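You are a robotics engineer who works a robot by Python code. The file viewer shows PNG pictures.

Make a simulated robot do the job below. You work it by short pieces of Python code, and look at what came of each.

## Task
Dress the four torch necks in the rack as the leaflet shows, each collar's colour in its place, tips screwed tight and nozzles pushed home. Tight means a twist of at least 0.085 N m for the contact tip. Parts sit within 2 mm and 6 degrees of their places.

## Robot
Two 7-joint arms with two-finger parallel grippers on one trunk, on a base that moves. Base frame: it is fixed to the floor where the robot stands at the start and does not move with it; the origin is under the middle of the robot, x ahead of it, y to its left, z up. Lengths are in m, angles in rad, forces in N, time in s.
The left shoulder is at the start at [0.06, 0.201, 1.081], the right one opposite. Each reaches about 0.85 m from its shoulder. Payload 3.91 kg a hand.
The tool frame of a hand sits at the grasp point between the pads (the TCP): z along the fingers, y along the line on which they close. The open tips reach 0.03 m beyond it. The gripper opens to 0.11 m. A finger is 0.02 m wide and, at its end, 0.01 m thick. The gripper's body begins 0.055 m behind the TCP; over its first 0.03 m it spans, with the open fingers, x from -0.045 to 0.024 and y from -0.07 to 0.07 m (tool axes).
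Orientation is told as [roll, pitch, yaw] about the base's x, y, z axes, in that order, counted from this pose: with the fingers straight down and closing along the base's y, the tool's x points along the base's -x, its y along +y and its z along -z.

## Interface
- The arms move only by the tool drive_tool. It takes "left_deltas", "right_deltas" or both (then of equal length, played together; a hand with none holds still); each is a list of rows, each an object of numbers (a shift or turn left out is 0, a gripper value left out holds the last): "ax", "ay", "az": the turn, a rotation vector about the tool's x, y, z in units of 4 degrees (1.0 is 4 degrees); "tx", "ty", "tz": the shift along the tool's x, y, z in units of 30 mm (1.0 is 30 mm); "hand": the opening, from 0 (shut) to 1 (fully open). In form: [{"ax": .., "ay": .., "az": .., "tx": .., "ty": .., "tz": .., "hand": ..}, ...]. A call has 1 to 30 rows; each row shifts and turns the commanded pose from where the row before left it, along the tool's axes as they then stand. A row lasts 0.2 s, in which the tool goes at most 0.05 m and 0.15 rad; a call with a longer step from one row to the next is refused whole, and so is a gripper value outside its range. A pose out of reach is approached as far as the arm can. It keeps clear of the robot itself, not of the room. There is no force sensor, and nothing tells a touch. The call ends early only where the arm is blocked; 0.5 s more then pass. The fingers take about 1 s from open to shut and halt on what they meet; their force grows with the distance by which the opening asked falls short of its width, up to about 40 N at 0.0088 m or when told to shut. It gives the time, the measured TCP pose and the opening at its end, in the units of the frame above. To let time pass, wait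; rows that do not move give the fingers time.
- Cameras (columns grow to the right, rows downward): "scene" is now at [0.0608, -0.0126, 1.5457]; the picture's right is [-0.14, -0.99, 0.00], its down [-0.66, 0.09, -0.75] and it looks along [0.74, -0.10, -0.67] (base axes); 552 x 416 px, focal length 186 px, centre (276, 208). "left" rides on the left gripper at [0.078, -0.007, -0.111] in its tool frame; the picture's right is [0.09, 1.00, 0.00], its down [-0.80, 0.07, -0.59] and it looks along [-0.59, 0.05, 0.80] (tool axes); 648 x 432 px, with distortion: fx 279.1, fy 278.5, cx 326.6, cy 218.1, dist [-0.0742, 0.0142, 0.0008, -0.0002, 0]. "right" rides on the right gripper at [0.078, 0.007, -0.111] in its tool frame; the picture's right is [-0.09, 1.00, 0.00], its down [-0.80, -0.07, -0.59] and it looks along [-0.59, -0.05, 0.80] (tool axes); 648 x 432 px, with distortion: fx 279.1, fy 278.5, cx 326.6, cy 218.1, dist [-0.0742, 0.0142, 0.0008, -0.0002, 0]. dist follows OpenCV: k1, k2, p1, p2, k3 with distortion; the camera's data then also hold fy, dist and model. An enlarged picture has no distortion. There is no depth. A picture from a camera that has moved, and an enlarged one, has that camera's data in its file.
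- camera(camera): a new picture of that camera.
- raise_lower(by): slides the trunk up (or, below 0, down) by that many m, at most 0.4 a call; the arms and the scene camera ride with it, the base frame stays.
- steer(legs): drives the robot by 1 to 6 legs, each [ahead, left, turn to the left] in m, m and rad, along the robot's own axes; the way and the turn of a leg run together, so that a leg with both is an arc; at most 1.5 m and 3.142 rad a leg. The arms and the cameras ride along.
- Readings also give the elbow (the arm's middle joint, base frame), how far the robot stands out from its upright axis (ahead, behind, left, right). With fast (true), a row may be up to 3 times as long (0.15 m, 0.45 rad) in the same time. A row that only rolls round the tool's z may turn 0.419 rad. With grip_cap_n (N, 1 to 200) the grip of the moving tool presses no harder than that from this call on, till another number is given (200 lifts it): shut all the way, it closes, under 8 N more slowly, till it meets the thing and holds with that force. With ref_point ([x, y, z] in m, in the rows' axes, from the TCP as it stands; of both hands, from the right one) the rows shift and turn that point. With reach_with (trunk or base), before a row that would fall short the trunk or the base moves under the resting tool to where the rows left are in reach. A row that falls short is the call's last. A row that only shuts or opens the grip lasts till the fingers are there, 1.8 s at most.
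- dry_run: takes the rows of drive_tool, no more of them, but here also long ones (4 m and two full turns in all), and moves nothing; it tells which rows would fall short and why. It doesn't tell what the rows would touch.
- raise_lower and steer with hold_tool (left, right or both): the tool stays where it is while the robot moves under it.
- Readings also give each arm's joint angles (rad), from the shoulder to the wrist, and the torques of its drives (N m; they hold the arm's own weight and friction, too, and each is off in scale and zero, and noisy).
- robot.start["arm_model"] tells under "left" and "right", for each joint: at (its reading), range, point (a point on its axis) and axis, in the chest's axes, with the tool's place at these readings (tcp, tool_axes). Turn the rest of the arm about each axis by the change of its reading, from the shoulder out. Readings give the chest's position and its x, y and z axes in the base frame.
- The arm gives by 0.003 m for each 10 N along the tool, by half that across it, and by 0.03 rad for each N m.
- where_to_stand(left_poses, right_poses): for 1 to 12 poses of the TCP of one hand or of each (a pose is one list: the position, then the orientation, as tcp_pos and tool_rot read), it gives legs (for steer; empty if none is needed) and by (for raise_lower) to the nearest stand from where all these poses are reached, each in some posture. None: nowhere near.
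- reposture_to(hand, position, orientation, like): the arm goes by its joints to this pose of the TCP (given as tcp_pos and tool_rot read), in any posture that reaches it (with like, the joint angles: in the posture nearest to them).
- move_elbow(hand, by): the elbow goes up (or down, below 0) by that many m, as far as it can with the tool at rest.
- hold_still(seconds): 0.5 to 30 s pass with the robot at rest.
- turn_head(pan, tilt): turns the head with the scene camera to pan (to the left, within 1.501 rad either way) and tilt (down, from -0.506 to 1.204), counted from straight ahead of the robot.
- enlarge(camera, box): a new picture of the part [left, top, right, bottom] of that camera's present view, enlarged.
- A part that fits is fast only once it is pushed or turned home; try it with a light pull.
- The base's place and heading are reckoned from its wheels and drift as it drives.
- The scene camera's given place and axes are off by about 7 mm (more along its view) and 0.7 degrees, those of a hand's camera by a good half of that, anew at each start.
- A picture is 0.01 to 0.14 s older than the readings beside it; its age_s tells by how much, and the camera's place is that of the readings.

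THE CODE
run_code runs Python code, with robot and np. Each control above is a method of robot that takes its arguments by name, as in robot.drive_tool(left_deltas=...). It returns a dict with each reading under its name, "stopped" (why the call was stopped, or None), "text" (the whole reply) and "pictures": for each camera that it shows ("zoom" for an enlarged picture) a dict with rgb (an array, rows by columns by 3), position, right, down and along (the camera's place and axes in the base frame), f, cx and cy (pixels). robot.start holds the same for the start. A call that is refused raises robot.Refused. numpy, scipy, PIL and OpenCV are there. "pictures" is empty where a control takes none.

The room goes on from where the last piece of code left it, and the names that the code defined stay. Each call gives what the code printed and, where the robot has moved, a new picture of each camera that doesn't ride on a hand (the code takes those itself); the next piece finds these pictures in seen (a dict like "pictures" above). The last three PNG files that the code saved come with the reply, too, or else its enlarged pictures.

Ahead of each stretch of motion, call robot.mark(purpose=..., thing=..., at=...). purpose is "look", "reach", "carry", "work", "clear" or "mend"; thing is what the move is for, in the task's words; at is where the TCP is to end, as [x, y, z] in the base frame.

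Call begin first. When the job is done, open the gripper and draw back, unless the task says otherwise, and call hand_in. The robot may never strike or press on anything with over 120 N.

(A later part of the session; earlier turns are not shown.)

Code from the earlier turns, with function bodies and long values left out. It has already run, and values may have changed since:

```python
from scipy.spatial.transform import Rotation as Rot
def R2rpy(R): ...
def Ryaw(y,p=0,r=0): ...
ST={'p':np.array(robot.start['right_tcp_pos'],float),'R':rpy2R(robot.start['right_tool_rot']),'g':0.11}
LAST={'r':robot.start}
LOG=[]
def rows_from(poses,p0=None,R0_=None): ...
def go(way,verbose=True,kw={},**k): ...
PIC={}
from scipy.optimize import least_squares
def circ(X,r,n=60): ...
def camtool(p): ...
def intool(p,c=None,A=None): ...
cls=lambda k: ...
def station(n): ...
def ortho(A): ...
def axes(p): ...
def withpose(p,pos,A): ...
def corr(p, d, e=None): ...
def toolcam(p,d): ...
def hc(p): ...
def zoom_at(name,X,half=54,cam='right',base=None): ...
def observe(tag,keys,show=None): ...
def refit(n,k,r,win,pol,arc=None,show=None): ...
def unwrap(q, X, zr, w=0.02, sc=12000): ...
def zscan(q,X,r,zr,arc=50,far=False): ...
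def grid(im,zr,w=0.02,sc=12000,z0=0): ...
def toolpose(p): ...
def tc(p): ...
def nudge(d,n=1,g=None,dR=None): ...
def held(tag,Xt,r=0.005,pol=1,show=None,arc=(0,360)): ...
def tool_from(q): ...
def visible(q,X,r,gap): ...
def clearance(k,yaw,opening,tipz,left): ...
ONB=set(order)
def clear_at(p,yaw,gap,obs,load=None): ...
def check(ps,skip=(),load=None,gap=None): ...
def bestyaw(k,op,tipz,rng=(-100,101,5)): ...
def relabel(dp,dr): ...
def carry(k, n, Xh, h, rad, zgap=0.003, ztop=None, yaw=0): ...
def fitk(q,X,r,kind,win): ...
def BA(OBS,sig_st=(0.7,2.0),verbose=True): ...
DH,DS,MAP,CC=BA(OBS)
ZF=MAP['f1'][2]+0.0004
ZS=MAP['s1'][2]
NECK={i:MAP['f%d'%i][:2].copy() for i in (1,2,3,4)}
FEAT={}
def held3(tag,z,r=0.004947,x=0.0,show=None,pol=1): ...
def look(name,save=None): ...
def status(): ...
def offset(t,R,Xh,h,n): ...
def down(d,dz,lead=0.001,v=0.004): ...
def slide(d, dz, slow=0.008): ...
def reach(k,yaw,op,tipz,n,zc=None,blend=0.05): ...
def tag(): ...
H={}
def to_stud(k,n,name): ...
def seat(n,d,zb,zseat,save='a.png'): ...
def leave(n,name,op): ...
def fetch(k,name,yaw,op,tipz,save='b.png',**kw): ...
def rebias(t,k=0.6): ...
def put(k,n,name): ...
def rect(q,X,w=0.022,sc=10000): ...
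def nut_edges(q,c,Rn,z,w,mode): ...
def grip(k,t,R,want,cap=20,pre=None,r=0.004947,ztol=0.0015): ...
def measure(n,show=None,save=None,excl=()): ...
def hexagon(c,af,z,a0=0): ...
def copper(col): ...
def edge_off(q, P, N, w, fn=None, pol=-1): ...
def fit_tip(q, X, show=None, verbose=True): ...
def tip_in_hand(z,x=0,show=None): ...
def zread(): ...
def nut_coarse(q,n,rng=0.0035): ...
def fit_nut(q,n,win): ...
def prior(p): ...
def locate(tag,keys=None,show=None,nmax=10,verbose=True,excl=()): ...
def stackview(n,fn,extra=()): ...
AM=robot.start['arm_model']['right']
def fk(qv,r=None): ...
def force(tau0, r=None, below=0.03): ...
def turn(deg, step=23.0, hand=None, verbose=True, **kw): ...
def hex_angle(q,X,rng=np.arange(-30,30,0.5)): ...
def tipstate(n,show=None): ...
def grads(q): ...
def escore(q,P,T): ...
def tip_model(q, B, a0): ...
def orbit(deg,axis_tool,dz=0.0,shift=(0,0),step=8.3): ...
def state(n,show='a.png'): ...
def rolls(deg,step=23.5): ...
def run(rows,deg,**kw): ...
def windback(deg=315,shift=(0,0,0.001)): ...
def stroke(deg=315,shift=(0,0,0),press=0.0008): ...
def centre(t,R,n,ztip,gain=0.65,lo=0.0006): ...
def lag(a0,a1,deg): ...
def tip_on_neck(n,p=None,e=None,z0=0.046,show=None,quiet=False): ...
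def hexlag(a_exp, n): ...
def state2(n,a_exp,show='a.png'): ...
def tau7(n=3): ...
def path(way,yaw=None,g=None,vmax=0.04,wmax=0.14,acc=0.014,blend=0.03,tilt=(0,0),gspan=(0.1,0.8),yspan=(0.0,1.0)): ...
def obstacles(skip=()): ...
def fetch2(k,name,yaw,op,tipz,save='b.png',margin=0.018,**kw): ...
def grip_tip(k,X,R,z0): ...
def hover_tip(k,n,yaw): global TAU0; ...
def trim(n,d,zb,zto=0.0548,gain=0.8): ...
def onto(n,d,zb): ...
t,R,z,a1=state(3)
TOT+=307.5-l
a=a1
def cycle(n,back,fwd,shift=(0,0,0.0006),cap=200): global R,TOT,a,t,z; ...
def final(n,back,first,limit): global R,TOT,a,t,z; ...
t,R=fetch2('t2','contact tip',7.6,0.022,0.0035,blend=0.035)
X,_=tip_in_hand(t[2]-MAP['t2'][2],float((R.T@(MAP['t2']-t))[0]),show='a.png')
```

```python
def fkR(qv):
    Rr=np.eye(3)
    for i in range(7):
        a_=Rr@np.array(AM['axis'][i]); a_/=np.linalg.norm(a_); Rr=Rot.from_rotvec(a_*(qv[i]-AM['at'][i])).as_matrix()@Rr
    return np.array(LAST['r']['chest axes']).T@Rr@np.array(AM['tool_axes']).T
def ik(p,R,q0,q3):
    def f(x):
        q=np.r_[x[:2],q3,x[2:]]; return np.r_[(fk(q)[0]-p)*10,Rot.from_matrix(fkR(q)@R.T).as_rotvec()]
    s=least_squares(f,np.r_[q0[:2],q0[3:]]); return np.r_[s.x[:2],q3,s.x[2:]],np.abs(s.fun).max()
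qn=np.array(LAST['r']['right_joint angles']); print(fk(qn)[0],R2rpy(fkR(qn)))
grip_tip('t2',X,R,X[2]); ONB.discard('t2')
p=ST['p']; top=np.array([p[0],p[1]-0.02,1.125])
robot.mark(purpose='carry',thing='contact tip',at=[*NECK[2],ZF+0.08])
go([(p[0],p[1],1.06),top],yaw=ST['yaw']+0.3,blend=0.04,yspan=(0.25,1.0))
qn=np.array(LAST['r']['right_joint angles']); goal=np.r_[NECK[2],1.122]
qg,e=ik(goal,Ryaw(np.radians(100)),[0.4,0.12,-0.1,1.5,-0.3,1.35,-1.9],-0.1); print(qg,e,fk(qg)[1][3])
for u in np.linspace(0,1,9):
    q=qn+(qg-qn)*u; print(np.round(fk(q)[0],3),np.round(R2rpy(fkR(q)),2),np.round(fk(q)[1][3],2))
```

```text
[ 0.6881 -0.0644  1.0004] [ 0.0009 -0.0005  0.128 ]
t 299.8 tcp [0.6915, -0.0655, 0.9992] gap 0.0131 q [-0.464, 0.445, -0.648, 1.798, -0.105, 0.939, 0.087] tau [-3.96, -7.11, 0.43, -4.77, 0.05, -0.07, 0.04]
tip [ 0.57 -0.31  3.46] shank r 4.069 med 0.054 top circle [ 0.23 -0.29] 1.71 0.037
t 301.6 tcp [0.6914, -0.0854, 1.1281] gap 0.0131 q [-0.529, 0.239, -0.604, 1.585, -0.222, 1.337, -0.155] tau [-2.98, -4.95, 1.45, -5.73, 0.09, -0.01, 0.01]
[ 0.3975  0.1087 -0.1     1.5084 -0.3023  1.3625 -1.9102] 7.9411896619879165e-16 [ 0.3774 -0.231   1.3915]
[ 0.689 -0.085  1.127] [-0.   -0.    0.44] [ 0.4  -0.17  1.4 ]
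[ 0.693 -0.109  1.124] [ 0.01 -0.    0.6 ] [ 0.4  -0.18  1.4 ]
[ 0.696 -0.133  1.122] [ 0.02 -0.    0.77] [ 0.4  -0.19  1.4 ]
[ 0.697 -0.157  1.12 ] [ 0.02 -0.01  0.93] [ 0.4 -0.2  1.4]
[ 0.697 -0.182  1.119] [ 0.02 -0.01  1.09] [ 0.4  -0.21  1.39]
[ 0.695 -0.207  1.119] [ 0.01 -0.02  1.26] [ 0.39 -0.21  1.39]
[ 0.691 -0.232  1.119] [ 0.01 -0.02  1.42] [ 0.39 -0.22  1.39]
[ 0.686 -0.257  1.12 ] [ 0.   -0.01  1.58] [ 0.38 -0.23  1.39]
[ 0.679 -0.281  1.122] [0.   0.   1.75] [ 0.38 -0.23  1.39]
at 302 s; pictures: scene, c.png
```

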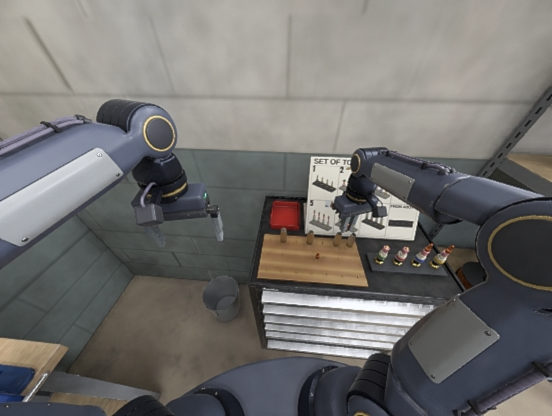

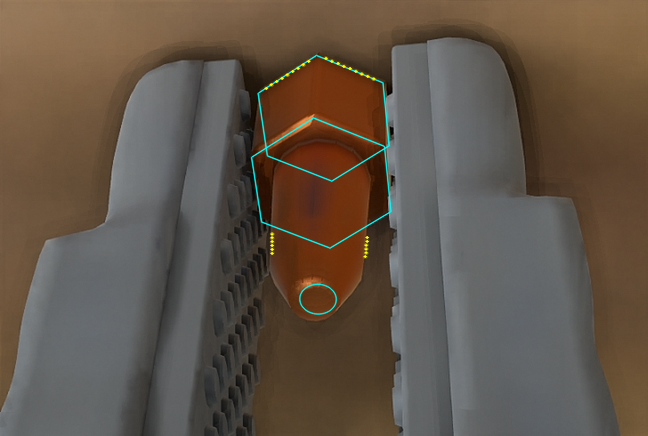

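```python
Rn=Ryaw(np.radians(100)); b=H['X']+[0,0,0.03]; goal=np.r_[NECK[2],ZS+0.003]-Rn@b; bias=np.array([-0.0009,0.0006,0.0003])
tgt=np.r_[goal[:2],1.126]
r=robot.reposture_to(hand='right',position=[float(v) for v in tgt+bias],orientation=[0,0,float(np.radians(100))],like=[float(v) for v in qg]); LAST['r']=r; LOG.append(r); status(); print(r['stopped'],r['right_tool_rot'],r['right_elbow'])
ST['p']=tgt.copy(); ST['R']=Rn.copy(); ST['yaw']=np.radians(100)
g=tag(); look(g); t,R=locate(g,excl=('s2',))
assert np.linalg.norm(t-tgt)<0.005
go([goal],vmax=0.015,acc=0.008)
g=tag(); look(g,'b.png'); t,R=locate(g,excl=('s2',)); tip_in_hand(H['zt'],0); d,zb=offset(t,R,H['X'],0.030,2); stackview(2,'a.png'); TAU0=np.array(LAST['r']['right_joint torques'])
```

```text
t 304.1 tcp [0.6782, -0.2797, 1.126] gap 0.0126 q [0.349, 0.099, -0.143, 1.508, -0.304, 1.372, -1.908] tau [-3.0, -8.92, 1.63, -5.62, -0.09, 0.08, 0.08]
None [0.003, 0.006, 1.746] [0.3715, -0.2273, 1.3897]
T173 seen ['n2', 's1'] rms 0.44 e-e0 [ 0.4 -0.4 -0.7 -0.3 -0.5  0.1] 
   tool [ 0.6793 -0.2819  1.1254] err mm [ 1.14 -1.39 -0.56] mrad [-7.   0.2  0.5]
t 305.3 tcp [0.678, -0.2802, 1.0978] gap 0.0126 q [0.367, 0.12, -0.157, 1.569, -0.3, 1.285, -1.911] tau [-2.7, -9.38, 1.73, -5.53, 0.0, 0.01, -0.01]
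T174 seen ['s1'] rms 0.4 e-e0 [ 0.7 -0.9 -0.9 -0.8 -0.3 -0.3] 
   tool [ 0.6797 -0.2829  1.0971] err mm [ 1.52 -2.38  0.01] mrad [-5.6  0.  -0.7]
tip [ 0.56 -0.37  3.46] shank r 3.976 med 0.064 top circle [ 0.18 -0.34] 1.74 0.046
   bottom over flange mm 56.04 to go xy mm [-1.52  2.57]
at 305 s; pictures: scene, b.png, a.png
```

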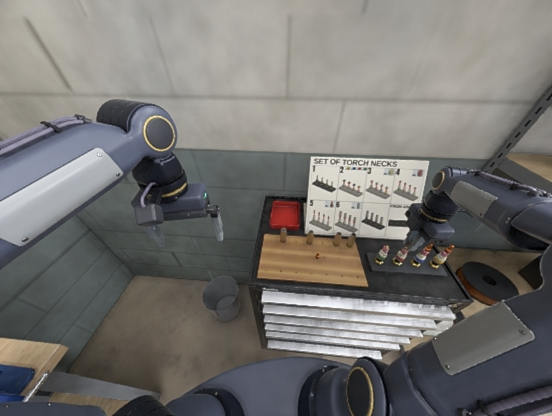

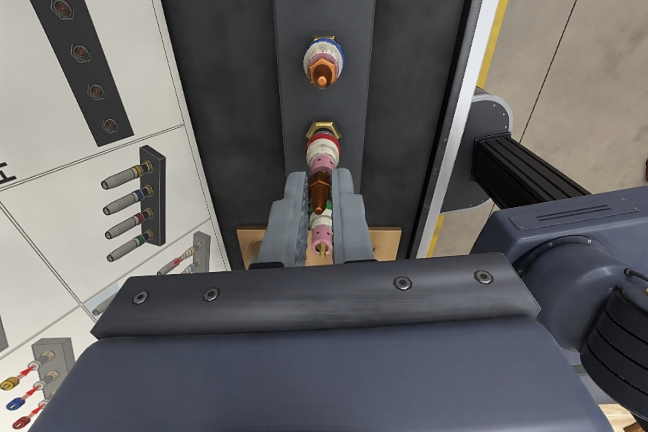

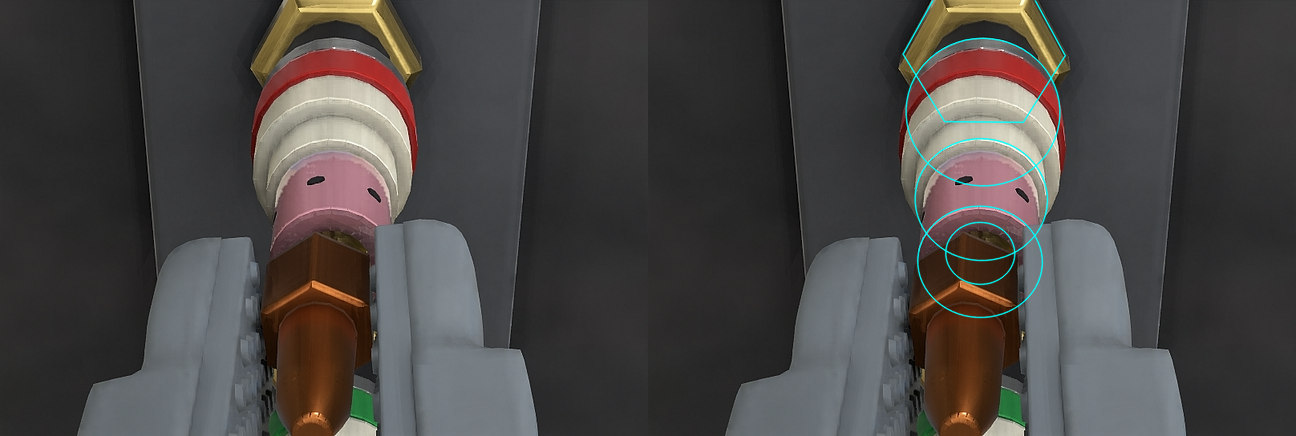

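```python
d,zb=trim(2,d,zb,zto=0.0550,gain=0.75); TAU0=(TAU0+np.array(LAST['r']['right_joint torques']))/2
q=corr(PIC['V'],DH,PIC['cur']['e']); g=tag(); q=corr(zoom_at(g+'_n',FEAT['n2'][0]),DH,PIC['cur']['e']); print(nut_coarse(q,2),fit_nut(q,2,(2e-3,)))
```

```text
t 305.9 tcp [0.6771, -0.2792, 1.0965] gap 0.0126 q [0.363, 0.117, -0.155, 1.58, -0.302, 1.279, -1.904] tau [-2.73, -9.41, 1.89, -5.51, -0.11, -0.1, 0.05]
T176 seen ['n2', 's1'] rms 0.46 e-e0 [ 0.7 -0.5 -0.7 -0.4 -0.7  0. ] 
   tool [ 0.6785 -0.2806  1.0961] err mm [ 1.47 -2.02  0.1 ] mrad [-6.4  0.8 -0.3]
   bottom over flange mm 55.1 to go xy mm [-0.3  0.3]
(array([-0.0001, -0.0002]), np.float64(0.9166750968960979)) {'X': array([ 0.6784, -0.281 ,  0.9803]), 'med': 0.06559351163222288, 'n': 53}
at 306 s; pictures: scene, a.png
```

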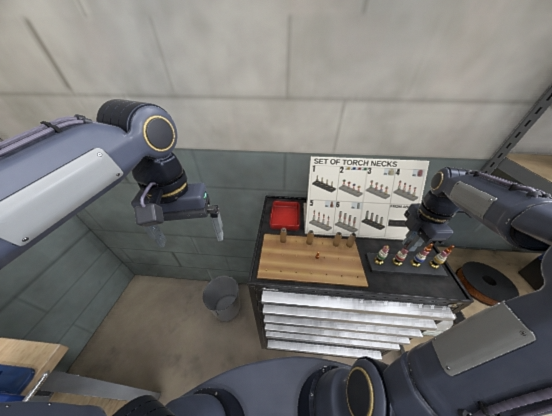

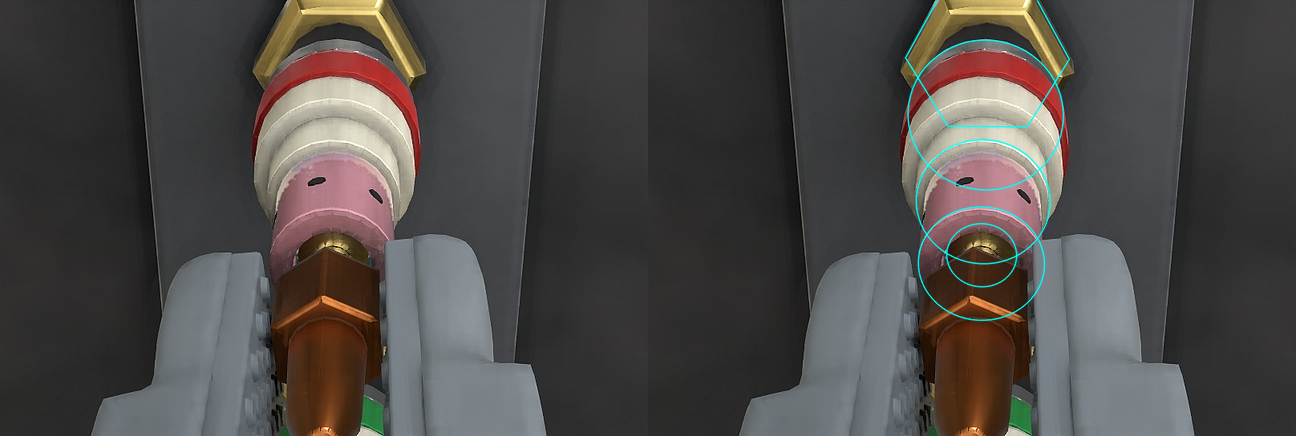

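```python
t,R,z,a=onto(2,d,zb); F_=force(TAU0); assert 0.0462<z<0.0485
ps=nudge(np.r_[np.clip(F_[:2]*0.0002,-0.0008,0.0008),-0.0001]); rows=rows_from(ps); ST['p']=ps[-1][0]
run(rows+rolls(277),277); print(LAST['r']['right_elbow']); t,R,z,a1=state(2); l=lag(a,a1,277); print('lag',l); TOT=277-l; a=a1; REL=l
```

```text
t 307.4 tcp [0.677, -0.2785, 1.0875] gap 0.0126 q [0.368, 0.124, -0.157, 1.597, -0.3, 1.255, -1.906] tau [-1.57, -7.93, 1.06, -5.47, -0.21, -0.23, -0.05]
   bottom over flange mm 46.93 to go xy mm [-0.09 -0.46]
   force [-0.8  1.1  3. ]
   tip foot over flange mm 47.2 side -0.15 corner bearing 39.0 score 3.52
t 310.7 tcp [0.6751, -0.2801, 1.0881] gap 0.0126 q [0.056, 0.14, -0.515, 1.595, -0.246, 1.246, 2.878] tau [-4.27, -6.41, 2.58, -4.56, 0.89, -0.27, 0.09]
[0.3865, -0.2183, 1.3936]
   seen ['n2', 'n3', 'n4'] neck in tool mm [ 0.81 -0.2 ] fingertips over flange 50.01 err [ 1.1 -2.8  1.1] mrad [-5.2  5.1  3.6] force [-2.  -3.8  4.8] yaw -177.0
   tip foot over flange mm 47.0 side 0.2 corner bearing 2.5 score 3.46
lag 0.5
at 311 s; pictures: scene, a.png
```

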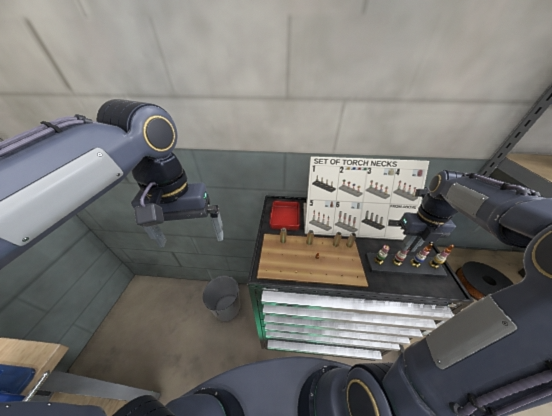

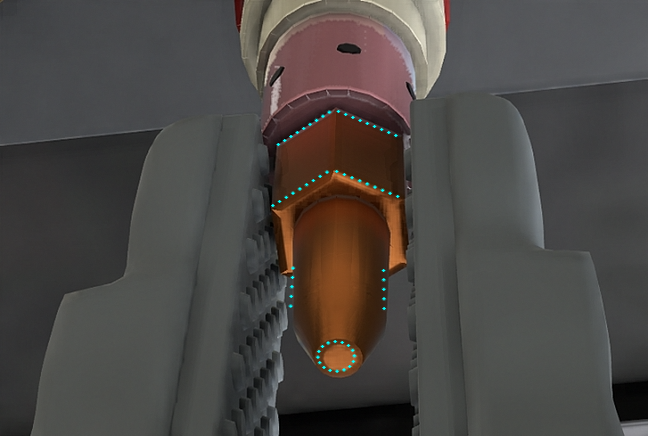

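```python
l=cycle(2,292.5,290,shift=(-0.0003,-0.0004,0.0015))
if abs(l)<12 and z<0.0472: l=cycle(2,315+np.clip(l,-8,8)*0,315,shift=(0,0,0.0003))
```

```text
t 314.9 tcp [0.677, -0.2793, 1.0891] gap 0.0219 q [0.384, 0.127, -0.147, 1.592, -0.295, 1.26, -2.18] tau [-2.68, -9.91, 1.28, -5.3, 0.01, -0.13, 0.05]
   seen ['n2', 'n3'] neck in tool mm [ 0.5  -0.05] fingertips over flange 50.07 err [ 2.  -2.  -0.4] mrad [ 2.7  5.8 -3.3] force [-0.2 -0.   0.4] yaw 115.5
   tip foot over flange mm 47.4 side -0.1 corner bearing 2.0 score 3.78
t 318.8 tcp [0.676, -0.2796, 1.0869] gap 0.0119 q [0.052, 0.136, -0.517, 1.602, -0.248, 1.239, 2.845] tau [-4.59, -7.24, 2.67, -4.97, 0.89, 0.45, 0.05]
   seen ['n3', 'n4'] neck in tool mm [0.39 0.1 ] fingertips over flange 48.98 err [ 1.7 -2.1 -0.8] mrad [-6.2  0.3 -5.8] force [ 0.9 -4.5  0.5] yaw -174.5
   tip foot over flange mm 46.2 side 0.45 corner bearing 12.5 score 3.55
lag 0.5 total 566.0 elbow [0.3844, -0.2172, 1.3924]
t 323.1 tcp [0.6741, -0.2773, 1.0876] gap 0.0219 q [0.401, 0.117, -0.117, 1.606, -0.307, 1.251, -2.608] tau [-2.3, -8.95, 1.51, -5.42, 0.09, -0.16, 0.01]
   seen ['n2', 'n3'] neck in tool mm [1.88 1.08] fingertips over flange 50.07 err [ 1.2 -0.2  0. ] mrad [-3.9 -3.9  1. ] force [-0.5 -0.3  1.3] yaw 140.5
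   tip foot over flange mm 46.45 side -0.2 corner bearing 13.0 score 3.31
t 327.2 tcp [0.6746, -0.2798, 1.0862] gap 0.012 q [0.052, 0.141, -0.525, 1.599, -0.239, 1.241, 2.836] tau [-3.57, -7.04, 1.89, -6.6, 0.58, -0.67, 0.03]
   seen ['n3', 'n4'] neck in tool mm [ 1.03 -0.09] fingertips over flange 48.23 err [ 0.8 -1.  -1.1] mrad [-1.   3.6 -8.1] force [-3.4 -1.7  1.7] yaw -174.5
   tip foot over flange mm 45.2 side 0.05 corner bearing 2.0 score 3.22
lag 4.0 total 877.0 elbow [0.3864, -0.2144, 1.3932]
at 327 s; pictures: scene, b.png, a.png
```

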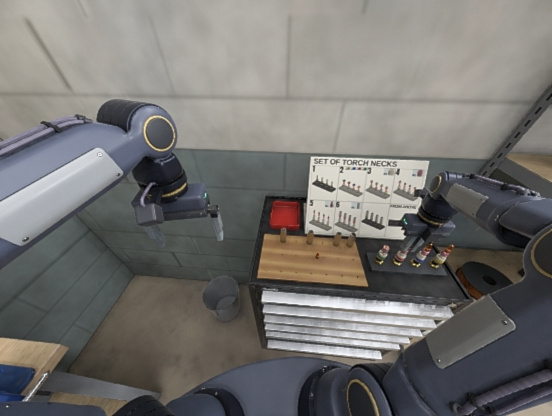

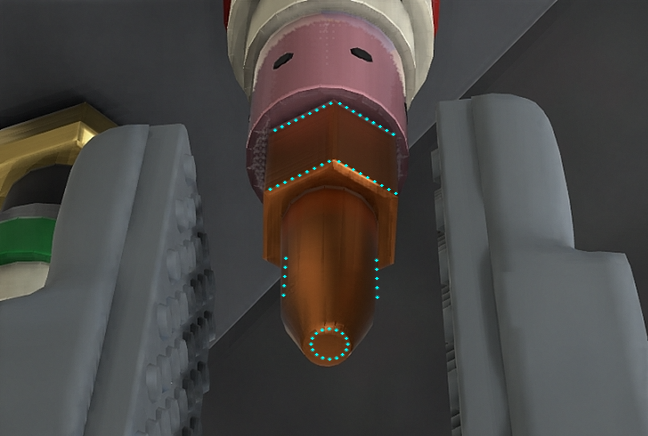

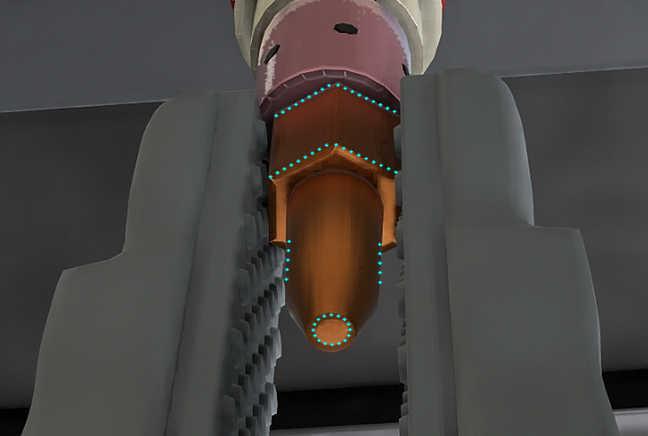

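```python
l=cycle(2,318,318,shift=(0,0,0.0008))
if abs(l)<12 and LAST['r']['right_joint torques'][6]<0.13:
    back=315+float(np.clip(l,-4,4)); final(2,back,float(min(1462-TOT,back-20)),back+3)
```

```text
t 331.5 tcp [0.6749, -0.2802, 1.0874] gap 0.0219 q [0.408, 0.126, -0.119, 1.593, -0.302, 1.26, -2.669] tau [-2.39, -8.98, 1.76, -5.7, -0.05, 0.01, 0.02]
   seen ['n2', 'n3'] neck in tool mm [-0.13 -0.91] fingertips over flange 49.47 err [ 1.4 -1.7 -0.7] mrad [ 0.5  4.6 -0.6] force [0.1 0.  0.1] yaw 143.5
   tip foot over flange mm 45.75 side -0.05 corner bearing 56.5 score 2.98
t 336.1 tcp [0.6749, -0.2801, 1.087] gap 0.012 q [0.051, 0.141, -0.527, 1.597, -0.239, 1.243, 2.833] tau [-2.95, -6.35, 1.85, -5.64, 0.46, 0.03, 0.03]
   seen ['n3', 'n4'] neck in tool mm [ 0.35 -0.27] fingertips over flange 48.54 err [ 1.3 -1.5 -0.9] mrad [-0.8  2.5 -2.8] force [-0.5 -2.   2.4] yaw -174.5
   tip foot over flange mm 44.7 side -0.3 corner bearing 42.0 score 3.12
lag 3.5 total 1191.5 elbow [0.3884, -0.2155, 1.3943]
t 340.3 tcp [0.677, -0.2795, 1.088] gap 0.022 q [0.412, 0.126, -0.117, 1.593, -0.3, 1.255, -2.679] tau [-2.26, -9.52, 1.4, -5.52, 0.1, -0.13, 0.01]
   seen ['n2', 'n3'] neck in tool mm [-0.86  0.04] fingertips over flange 50.3 err [ 2.2 -1.8  0.3] mrad [ 1.3 -1.8  1.3] force [-0.3 -0.3  0.5] yaw 144.0
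   tip foot over flange mm 45.7 side 0.1 corner bearing 43.5 score 3.1
t 344.4 tcp [0.6773, -0.2799, 1.0869] gap 0.0122 q [0.112, 0.133, -0.457, 1.604, -0.253, 1.232, 2.005] tau [-3.18, -6.08, 1.75, -2.99, 0.82, 0.61, 0.12]
   neck in tool mm [ 0.2  -0.15] fingertips 48.31 mrad [-2.9 -4.4 -2. ] force [ 1.8 -4.1  6.5] yaw -126.5
   foot 44.1 corner 18.0 lag 5.0 score 3.13
total 1457.0
t 345.4 tcp [0.677, -0.2794, 1.0869] gap 0.0123 q [0.075, 0.138, -0.499, 1.6, -0.244, 1.236, 2.522] tau [-3.76, -6.37, 2.21, -4.06, 0.92, 0.22, 0.08]
   neck in tool mm [ 0.11 -0.12] fingertips 48.29 mrad [-0.5 -1.8 -3.6] force [ 0.  -4.2  4.7] yaw -156.5
   foot 44.1 corner 48.0 lag 0.0 score 2.93
total 1487.0 used 300.5
t 346.2 tcp [0.6756, -0.28, 1.087] gap 0.0123 q [0.045, 0.143, -0.531, 1.599, -0.239, 1.239, 2.885] tau [-4.33, -5.37, 2.43, -4.7, 1.02, -0.11, 0.18]
   neck in tool mm [ 0.14 -0.18] fingertips 48.03 mrad [-3.   3.2 -0.1] force [-1.6 -4.4  5.1] yaw -177.5
   foot 44.6 corner 29.0 lag 2.0 score 3.14
total 1506.0 used 321.5
at 346 s; pictures: scene, b.png, a.png
```

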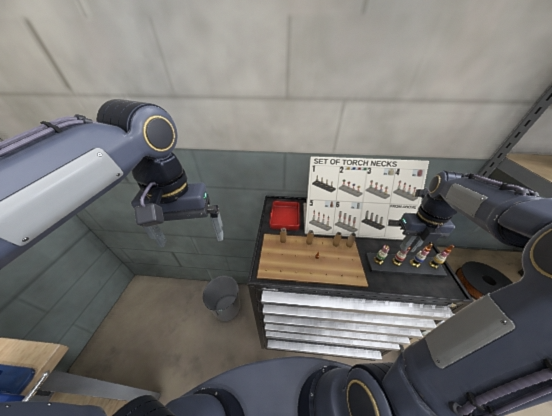

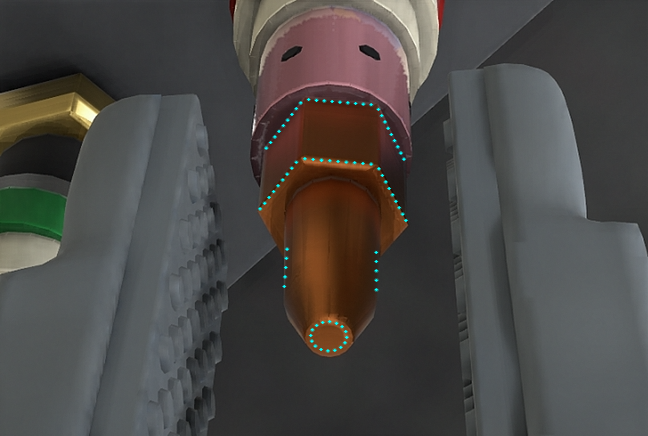

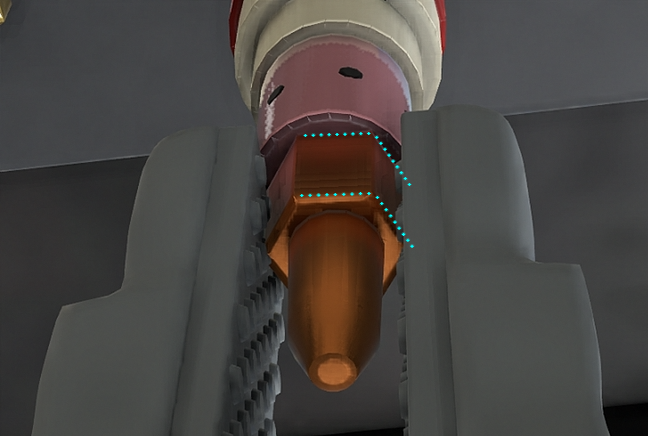

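```python
windback(50,(0,-0.0004,0.0006)); t,R,z,a=state2(2,a,'b.png')
stroke(22,centre(t,R,2,0.0446,lo=0.0008),press=0); t,R,z,a1=state2(2,a-22); l=lag(a,a1,22); TOT+=22-l; a=a1; print(TOT)
```

```text
t 348.1 tcp [0.6759, -0.2785, 1.0862] gap 0.0219 q [0.108, 0.136, -0.456, 1.6, -0.255, 1.239, 2.023] tau [-2.79, -7.87, 1.18, -5.4, 0.04, -0.02, 0.06]
   neck in tool mm [-1.25  1.29] fingertips 48.05 mrad [-3.8  3.4  1.2] force [-0.1 -0.2  2. ] yaw -127.5
   foot 44.2 corner 27.0 lag -2.0 score 3.26
t 349.5 tcp [0.6754, -0.2806, 1.0869] gap 0.0122 q [0.086, 0.138, -0.489, 1.597, -0.243, 1.239, 2.384] tau [-1.78, -6.53, 0.62, -5.43, 0.22, 0.08, 0.29]
   neck in tool mm [-0.15 -0.12] fingertips 49.35 mrad [ 2.4 -1.6  9.6] force [ 0.  -0.6  3.7] yaw -149.5
   foot 44.1 corner 15.0 lag 10.0 score 2.67
1518.0
at 349 s; pictures: scene, b.png, a.png
```

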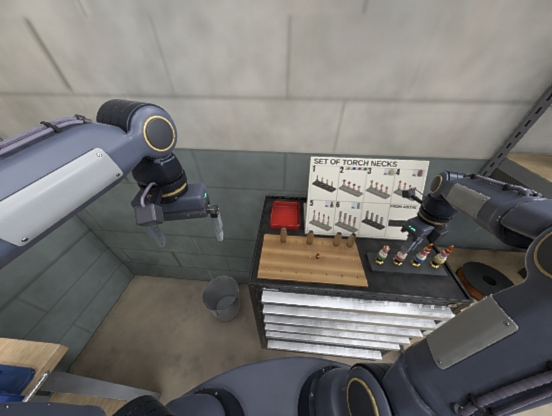

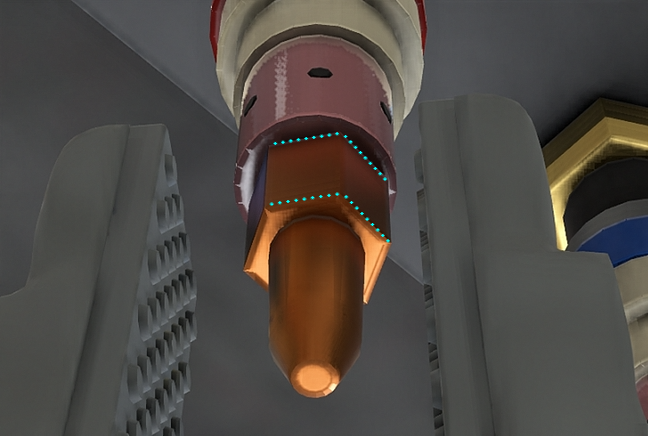

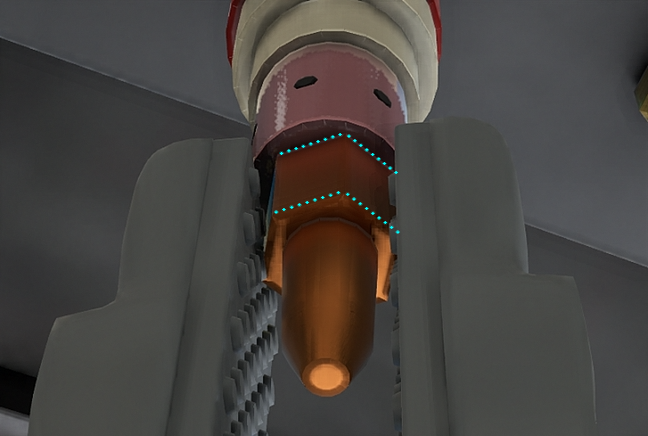

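```python
leave(2,'contact tip',0.024); FEAT.pop('s2')
relabel([0.0013,-0.0016,0.0],[0,0,0])
t,R=fetch2('t1','contact tip',-58.2,0.022,0.0032,blend=0.035)
X,_=tip_in_hand(t[2]-MAP['t1'][2],float((R.T@(MAP['t1']-t))[0]),show='a.png'); print(LAST['r']['right_elbow'])
```

```text
17 rows; clearance {'n2': 3.7, 'peg': 9.0, 'z2': 30.8, 'n1': 40.0}
t 353.9 tcp [0.6608, -0.0139, 0.9993] gap 0.0221 q [-0.166, 0.387, -0.07, 1.862, -0.396, 0.972, 1.649] tau [-3.73, -9.64, 1.6, -4.49, 0.0, -0.11, 0.07]
T206 seen [] rms None e-e0 [0. 0. 0. 0. 0. 0.] 
   tool [ 0.6622 -0.0142  0.9992] err mm [-1.9   1.96  0.15] mrad [-2.3  4.2 -1.5]
   part top in tool mm [-2.6651  0.6024  3.451 ]
tip [-3.52  0.36  3.45] shank r 4.039 med 0.033 top circle [-3.89  0.22] 1.27 0.018
[0.4544, -0.1653, 1.3825]
at 354 s; pictures: scene, b.png, a.png
```

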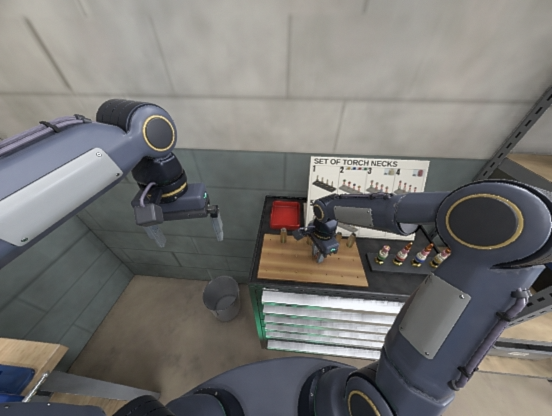

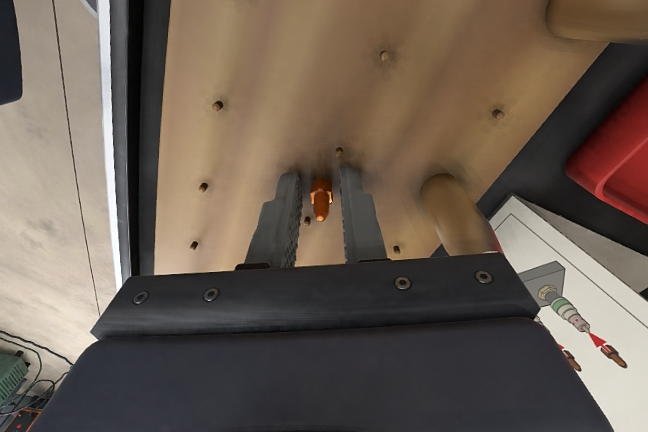

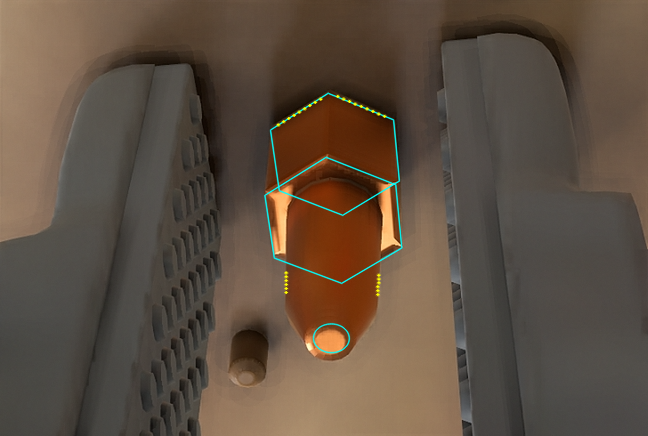

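```python
relabel([-0.0013,0.0014,0.0],[0,0,0])
grip_tip('t1',X*[1.13,1,1],R,X[2]); ONB.discard('t1')
p=ST['p']
robot.mark(purpose='carry',thing='contact tip',at=[*NECK[1],ZF+0.08])
go([(p[0],p[1],1.06),(p[0],p[1]-0.02,1.125)],yaw=ST['yaw']+0.45,blend=0.04,yspan=(0.2,1.0))
qn=np.array(LAST['r']['right_joint angles']); goal=np.r_[NECK[1],1.126]
qg,e=ik(goal,Ryaw(np.radians(127)),[0.35,0.1,0.0,1.6,-0.34,1.35,-2.2],0.0); print(qg,e,fk(qg)[1][3])
for u in np.linspace(0,1,7):
    q=qn+(qg-qn)*u; print(np.round(fk(q)[0],3),np.round(R2rpy(fkR(q)),2),np.round(fk(q)[1][3],2))
```

```text
t 354.8 tcp [0.6643, -0.0167, 0.9997] gap 0.0123 q [-0.161, 0.384, -0.072, 1.862, -0.396, 0.969, 1.641] tau [-3.34, -8.98, 1.36, -3.37, -0.02, 0.12, 0.0]
tip [-0.2  -0.13  3.76] shank r 4.02 med 0.045 top circle [-0.52 -0.09] 1.28 0.019
t 356.6 tcp [0.6664, -0.0369, 1.1246] gap 0.0123 q [-0.155, 0.208, 0.012, 1.646, -0.356, 1.361, 1.112] tau [-3.06, -7.78, 1.89, -5.48, 0.01, -0.04, 0.08]
[ 0.32    0.0828  0.      1.5889 -0.3388  1.3671 -2.1921] 3.097522238704187e-13 [ 0.3689 -0.2289  1.3941]
[ 0.664 -0.038  1.125] [ 0.   -0.   -0.56] [ 0.4 -0.2  1.4]
[ 0.672 -0.068  1.125] [ 0.   0.  -0.1] [ 0.4  -0.2   1.39]
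[ 0.678 -0.098  1.125] [ 0.01 -0.    0.36] [ 0.39 -0.21  1.39]
[ 0.681 -0.129  1.124] [ 0.01 -0.01  0.83] [ 0.39 -0.22  1.39]
[ 0.681 -0.16   1.125] [ 0.   -0.01  1.29] [ 0.38 -0.22  1.39]
[ 0.679 -0.191  1.125] [ 0.   -0.01  1.75] [ 0.38 -0.23  1.39]
[ 0.674 -0.221  1.126] [-0.   -0.    2.22] [ 0.37 -0.23  1.39]
at 357 s; pictures: scene, c.png
```

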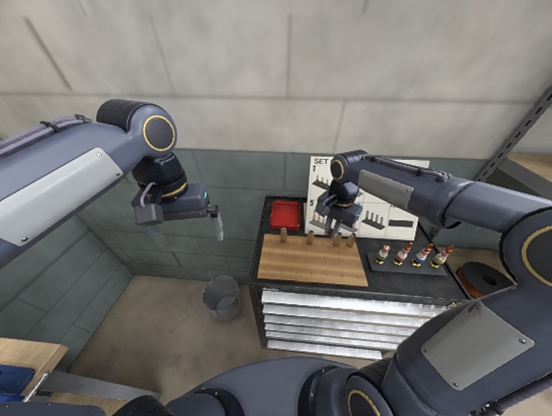

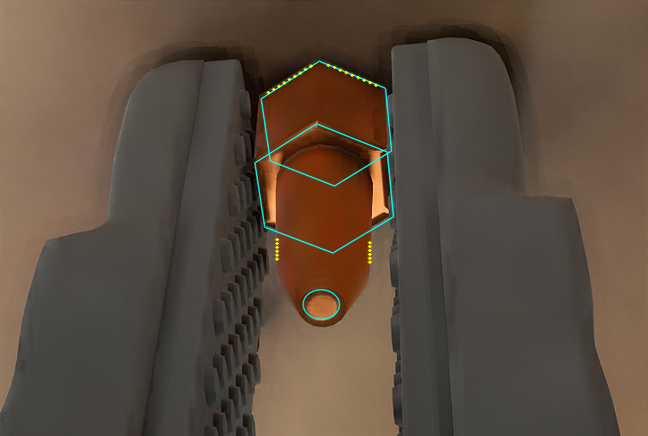

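```python
Rn=Ryaw(np.radians(127)); b=H['X']+[0,0,0.03]; goal=np.r_[NECK[1],ZS+0.003]-Rn@b
tgt=np.r_[goal[:2],1.122]
r=robot.reposture_to(hand='right',position=[float(v) for v in tgt+bias+[-0.0011,0.0015,0]],orientation=[0.002,0,float(np.radians(127))],like=[float(v) for v in qg]); LAST['r']=r; LOG.append(r); status(); print(r['stopped'],r['right_tool_rot'],r['right_elbow'])
ST['p']=tgt.copy(); ST['R']=Rn.copy(); ST['yaw']=np.radians(127)
g=tag(); look(g); t,R=locate(g,excl=('s1',))
assert np.linalg.norm(t-tgt)<0.005
go([goal+np.r_[(tgt-t)[:2]*0.7,0]],vmax=0.015,acc=0.008)
g=tag(); look(g,'b.png'); t,R=locate(g,excl=('s1',)); tip_in_hand(H['zt'],0); d,zb=offset(t,R,H['X'],0.030,1); stackview(1,'a.png'); TAU0=np.array(LAST['r']['right_joint torques'])
```

```text
t 360.9 tcp [0.6738, -0.2196, 1.1219] gap 0.0123 q [0.323, 0.079, 0.005, 1.606, -0.342, 1.358, -2.187] tau [-2.26, -8.13, 1.79, -5.75, 0.05, -0.08, 0.01]
None [0.003, 0.0, 2.218] [0.3667, -0.2276, 1.393]
T210 seen ['n1', 'n2'] rms 0.78 e-e0 [ 1.  -0.5  0.4 -0.3 -0.7 -0.1] 
   tool [ 0.675  -0.2218  1.1216] err mm [ 0.79 -0.16 -0.4 ] mrad [-2.6  1.9  0.5]
t 362.1 tcp [0.6733, -0.2196, 1.0988] gap 0.0123 q [0.335, 0.094, -0.005, 1.66, -0.346, 1.285, -2.182] tau [-2.57, -8.21, 2.06, -5.69, -0.01, 0.06, 0.04]
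T211 seen ['n1', 'n2'] rms 0.6 e-e0 [ 1.  -0.2  0.4 -0.  -0.7 -0.1] 
   tool [ 0.6746 -0.221   1.0985] err mm [0.93 0.6  1.13] mrad [-2.3  1.8 -0.2]
tip [-0.26 -0.18  3.76] shank r 4.009 med 0.05 top circle [-0.51 -0.15] 1.96 0.024
   bottom over flange mm 57.16 to go xy mm [-0.31 -0.63]
at 362 s; pictures: scene, b.png, a.png
```

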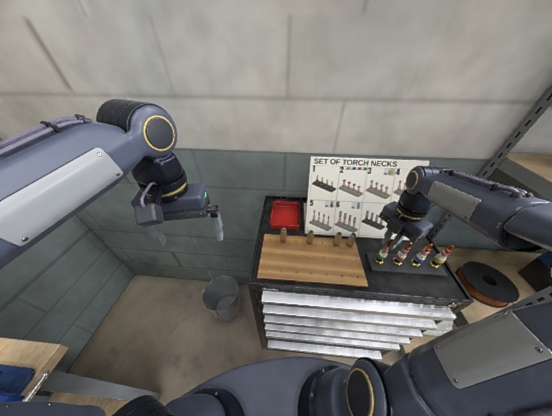

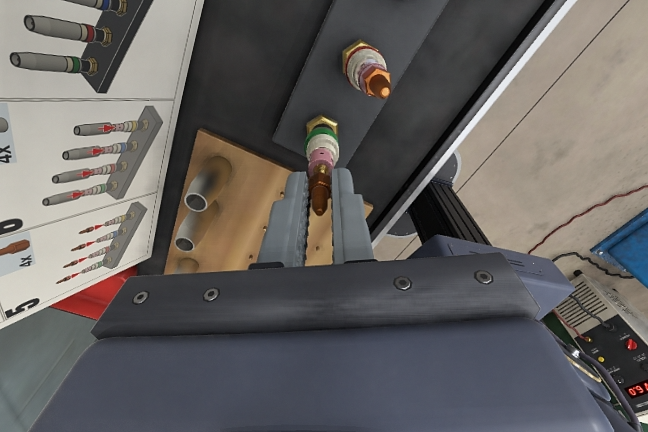

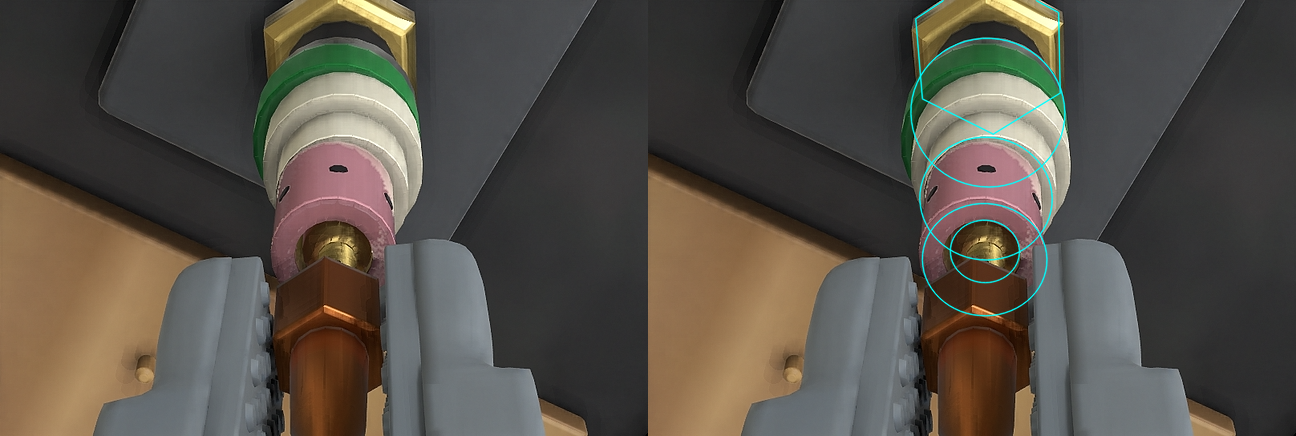

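```python
t,R,z,a=onto(1,d,zb); F_=force(TAU0); assert 0.0462<z<0.0485
ps=nudge(np.r_[np.clip(F_[:2]*0.0002,-0.0008,0.0008),-0.0001]); rows=rows_from(ps); ST['p']=ps[-1][0]
run(rows+rolls(287),287); t,R,z,a1=state(1); l=lag(a,a1,287); print('lag',l); TOT=287-l; a=a1
if abs(l)<12: l=cycle(1,307.5,307.5,shift=(0,0,0.0015))
```

```text
t 363.9 tcp [0.6727, -0.2201, 1.0894] gap 0.0123 q [0.342, 0.101, -0.01, 1.681, -0.344, 1.253, -2.187] tau [-0.35, -7.0, 0.16, -3.49, -0.51, 0.04, -0.02]
   bottom over flange mm 48.45 to go xy mm [0.03 0.08]
   force [0.1 2.5 7.7]
   tip foot over flange mm 47.4 side -0.05 corner bearing 6.5 score 3.83
t 367.1 tcp [0.671, -0.2205, 1.0882] gap 0.0123 q [0.07, 0.106, -0.309, 1.682, -0.314, 1.243, 2.794] tau [-3.31, -5.59, 1.92, -4.02, 0.37, -0.09, 0.05]
   seen ['n1', 'n2', 'n3', 'n4'] neck in tool mm [ 0.01 -0.11] fingertips over flange 50.25 err [0.8 0.1 2. ] mrad [-3.9  2.   0.8] force [-0.7 -1.8  6.3] yaw -160.0
   tip foot over flange mm 46.4 side 0.05 corner bearing 19.5 score 3.4
lag 0.0
t 371.0 tcp [0.6709, -0.2192, 1.0877] gap 0.0219 q [0.332, 0.103, -0.019, 1.688, -0.349, 1.25, -2.538] tau [-2.85, -8.7, 1.93, -5.16, -0.02, -0.15, 0.07]
   seen ['n1', 'n2'] neck in tool mm [ 0.83 -0.03] fingertips over flange 49.54 err [ 0.1  0.7 -0.2] mrad [-4.3  4.4 -1.7] force [-0.7 -0.   1.1] yaw 147.5
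   tip foot over flange mm 46.9 side 0.2 corner bearing 19.0 score 3.53
t 375.1 tcp [0.6709, -0.2195, 1.0861] gap 0.0126 q [0.047, 0.11, -0.335, 1.684, -0.311, 1.239, 2.796] tau [-3.39, -6.87, 1.99, -5.53, 0.42, 0.05, 0.08]
   seen ['n1', 'n2', 'n3', 'n4'] neck in tool mm [-0.03 -0.15] fingertips over flange 48.65 err [ 0.5  0.5 -0.4] mrad [-4.5  4.  -4.1] force [-0.2 -1.8  1.4] yaw -160.0
   tip foot over flange mm 45.55 side 0.05 corner bearing 13.5 score 3.35
lag 2.0 total 592.5 elbow [0.3775, -0.2201, 1.396]
at 375 s; pictures: scene, b.png, a.png
```

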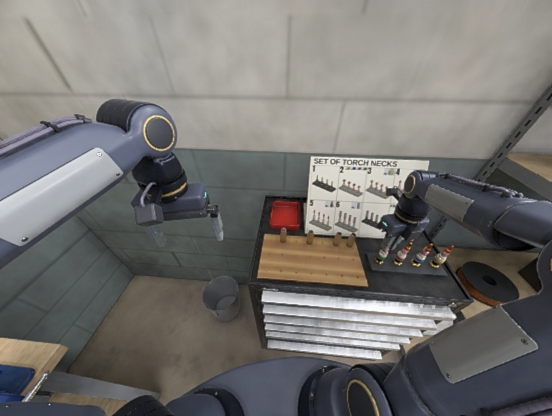

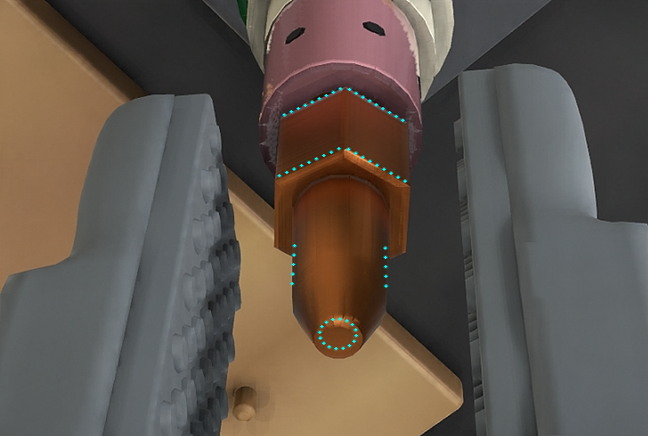

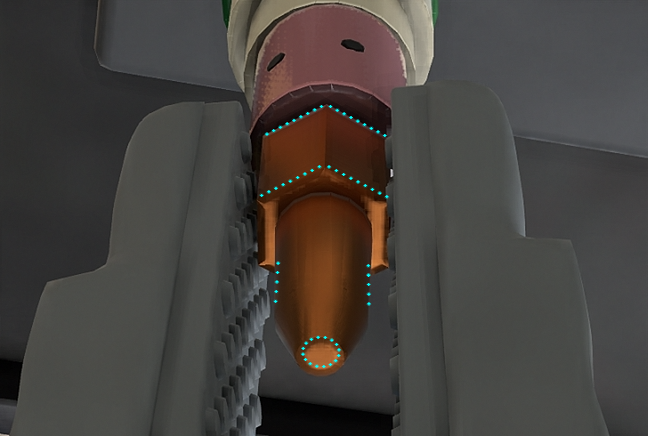

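```python
l=cycle(1,287,288,shift=(0.0002,-0.0003,0.0008))
if abs(l)<12 and LAST['r']['right_joint torques'][6]<0.13:
    bk=315+float(np.clip(l,-4,4)); l=cycle(1,bk,bk+1,shift=(0,0,0.0006))
```

```text
t 379.0 tcp [0.6722, -0.2195, 1.0876] gap 0.0216 q [0.304, 0.103, -0.052, 1.684, -0.34, 1.244, -2.194] tau [-3.0, -8.68, 1.91, -5.13, -0.06, -0.14, 0.08]
   seen ['n1', 'n2'] neck in tool mm [-1.07 -0.19] fingertips over flange 50.14 err [ 0.7 -0.1  0.3] mrad [-0.  -0.3  4.5] force [-0.6  0.1  1.1] yaw 127.0
   tip foot over flange mm 46.15 side -0.3 corner bearing 13.0 score 3.72
t 382.9 tcp [0.6722, -0.2214, 1.0863] gap 0.0125 q [0.035, 0.106, -0.347, 1.689, -0.311, 1.232, 2.81] tau [-3.84, -6.92, 2.29, -4.69, 0.46, 0.22, 0.02]
   seen ['n1', 'n2', 'n3', 'n4'] neck in tool mm [-0.17 -0.13] fingertips over flange 48.8 err [ 0.8  0.3 -0.3] mrad [-2.8 -1.5 -0.7] force [ 0.6 -2.2  2.1] yaw -161.0
   tip foot over flange mm 45.2 side 0.0 corner bearing 22.5 score 3.19
lag -2.5 total 883.0 elbow [0.3774, -0.221, 1.3954]
t 387.2 tcp [0.6717, -0.2211, 1.0867] gap 0.0224 q [0.311, 0.103, -0.045, 1.686, -0.346, 1.25, -2.613] tau [-2.22, -8.45, 1.54, -5.7, -0.01, -0.14, -0.02]
   seen ['n1', 'n2', 'n3'] neck in tool mm [ 0.3  -0.65] fingertips over flange 49.96 err [0.2 0.1 0.2] mrad [-5.8  4.   0.9] force [-0.7  0.2  0.8] yaw 151.5
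   tip foot over flange mm 46.0 side 0.25 corner bearing 19.5 score 2.83
t 391.4 tcp [0.6719, -0.2214, 1.0861] gap 0.0123 q [0.019, 0.11, -0.365, 1.688, -0.307, 1.234, 2.834] tau [-4.49, -6.2, 2.96, -6.01, 0.83, -0.47, 0.06]
   seen ['n1', 'n2', 'n3', 'n4'] neck in tool mm [ 0.24 -0.16] fingertips over flange 48.58 err [ 0.5  0.2 -0.5] mrad [-3.7  1.5 -8.4] force [-2.5 -3.7  1.7] yaw -162.0
   tip foot over flange mm 45.0 side -0.15 corner bearing 6.0 score 2.9
lag 0.0 total 1196.5 elbow [0.3721, -0.219, 1.3968]
at 391 s; pictures: scene, b.png, a.png
```

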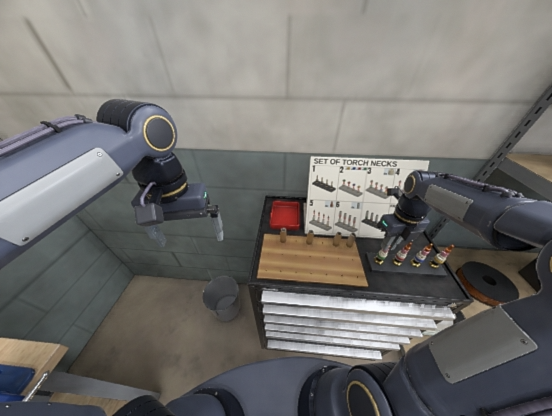

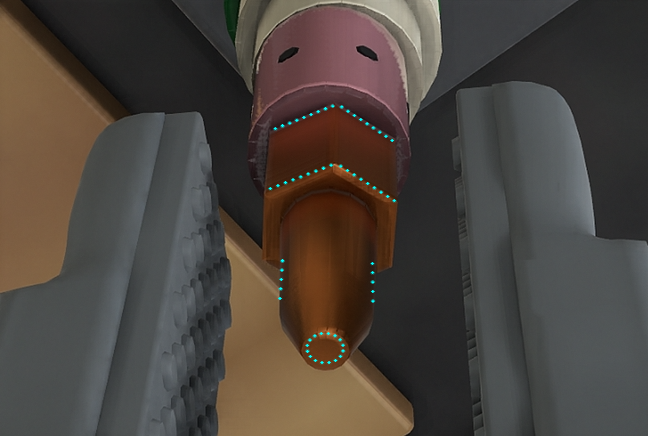

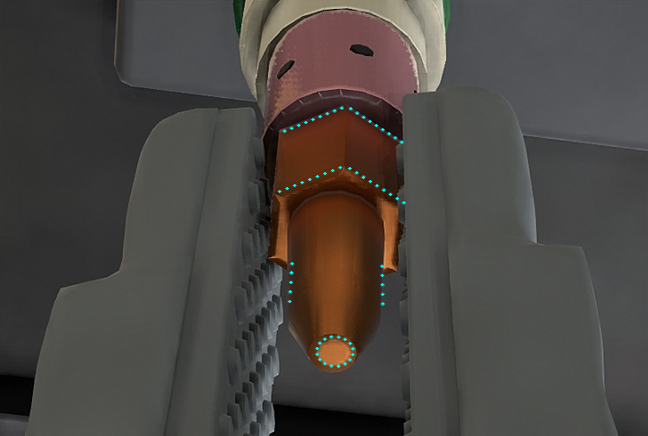

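```python
final(1,320,275,322)
```

```text
t 396.4 tcp [0.6721, -0.2184, 1.087] gap 0.0224 q [0.305, 0.101, -0.047, 1.686, -0.346, 1.251, -2.719] tau [-2.54, -8.8, 1.64, -5.36, 0.01, -0.1, -0.01]
   seen ['n1', 'n2', 'n3'] neck in tool mm [ 0.73 -0.25] fingertips over flange 49.67 err [0.  0.5 0. ] mrad [-5.8  5.7 -5.4] force [-0.5  0.   0.8] yaw 158.0
   tip foot over flange mm 45.05 side 0.1 corner bearing 4.0 score 3.14
t 400.5 tcp [0.6716, -0.2219, 1.0853] gap 0.0122 q [0.059, 0.105, -0.321, 1.693, -0.318, 1.229, 2.053] tau [-3.99, -6.97, 2.73, -4.03, 1.19, 0.44, 0.15]
   neck in tool mm [1.03 0.  ] fingertips 47.4 mrad [-7.6 -2.5 -5.9] force [ 1.7 -5.1  2.4] yaw -117.0
   foot 44.7 corner 28.0 lag -1.0 score 3.03
total 1472.5
t 401.0 tcp [0.6713, -0.2216, 1.0853] gap 0.0122 q [0.044, 0.108, -0.344, 1.689, -0.307, 1.234, 2.386] tau [-3.53, -7.34, 2.5, -5.71, 0.8, -0.14, 0.21]
   neck in tool mm [ 0.8  -0.11] fingertips 47.4 mrad [-2.3  4.1 -0.3] force [-0.9 -3.3  0.8] yaw -137.0
   foot 43.9 corner 8.0 lag 0.0 score 2.98
total 1492.5 used 295
at 401 s; pictures: scene, b.png, a.png
```

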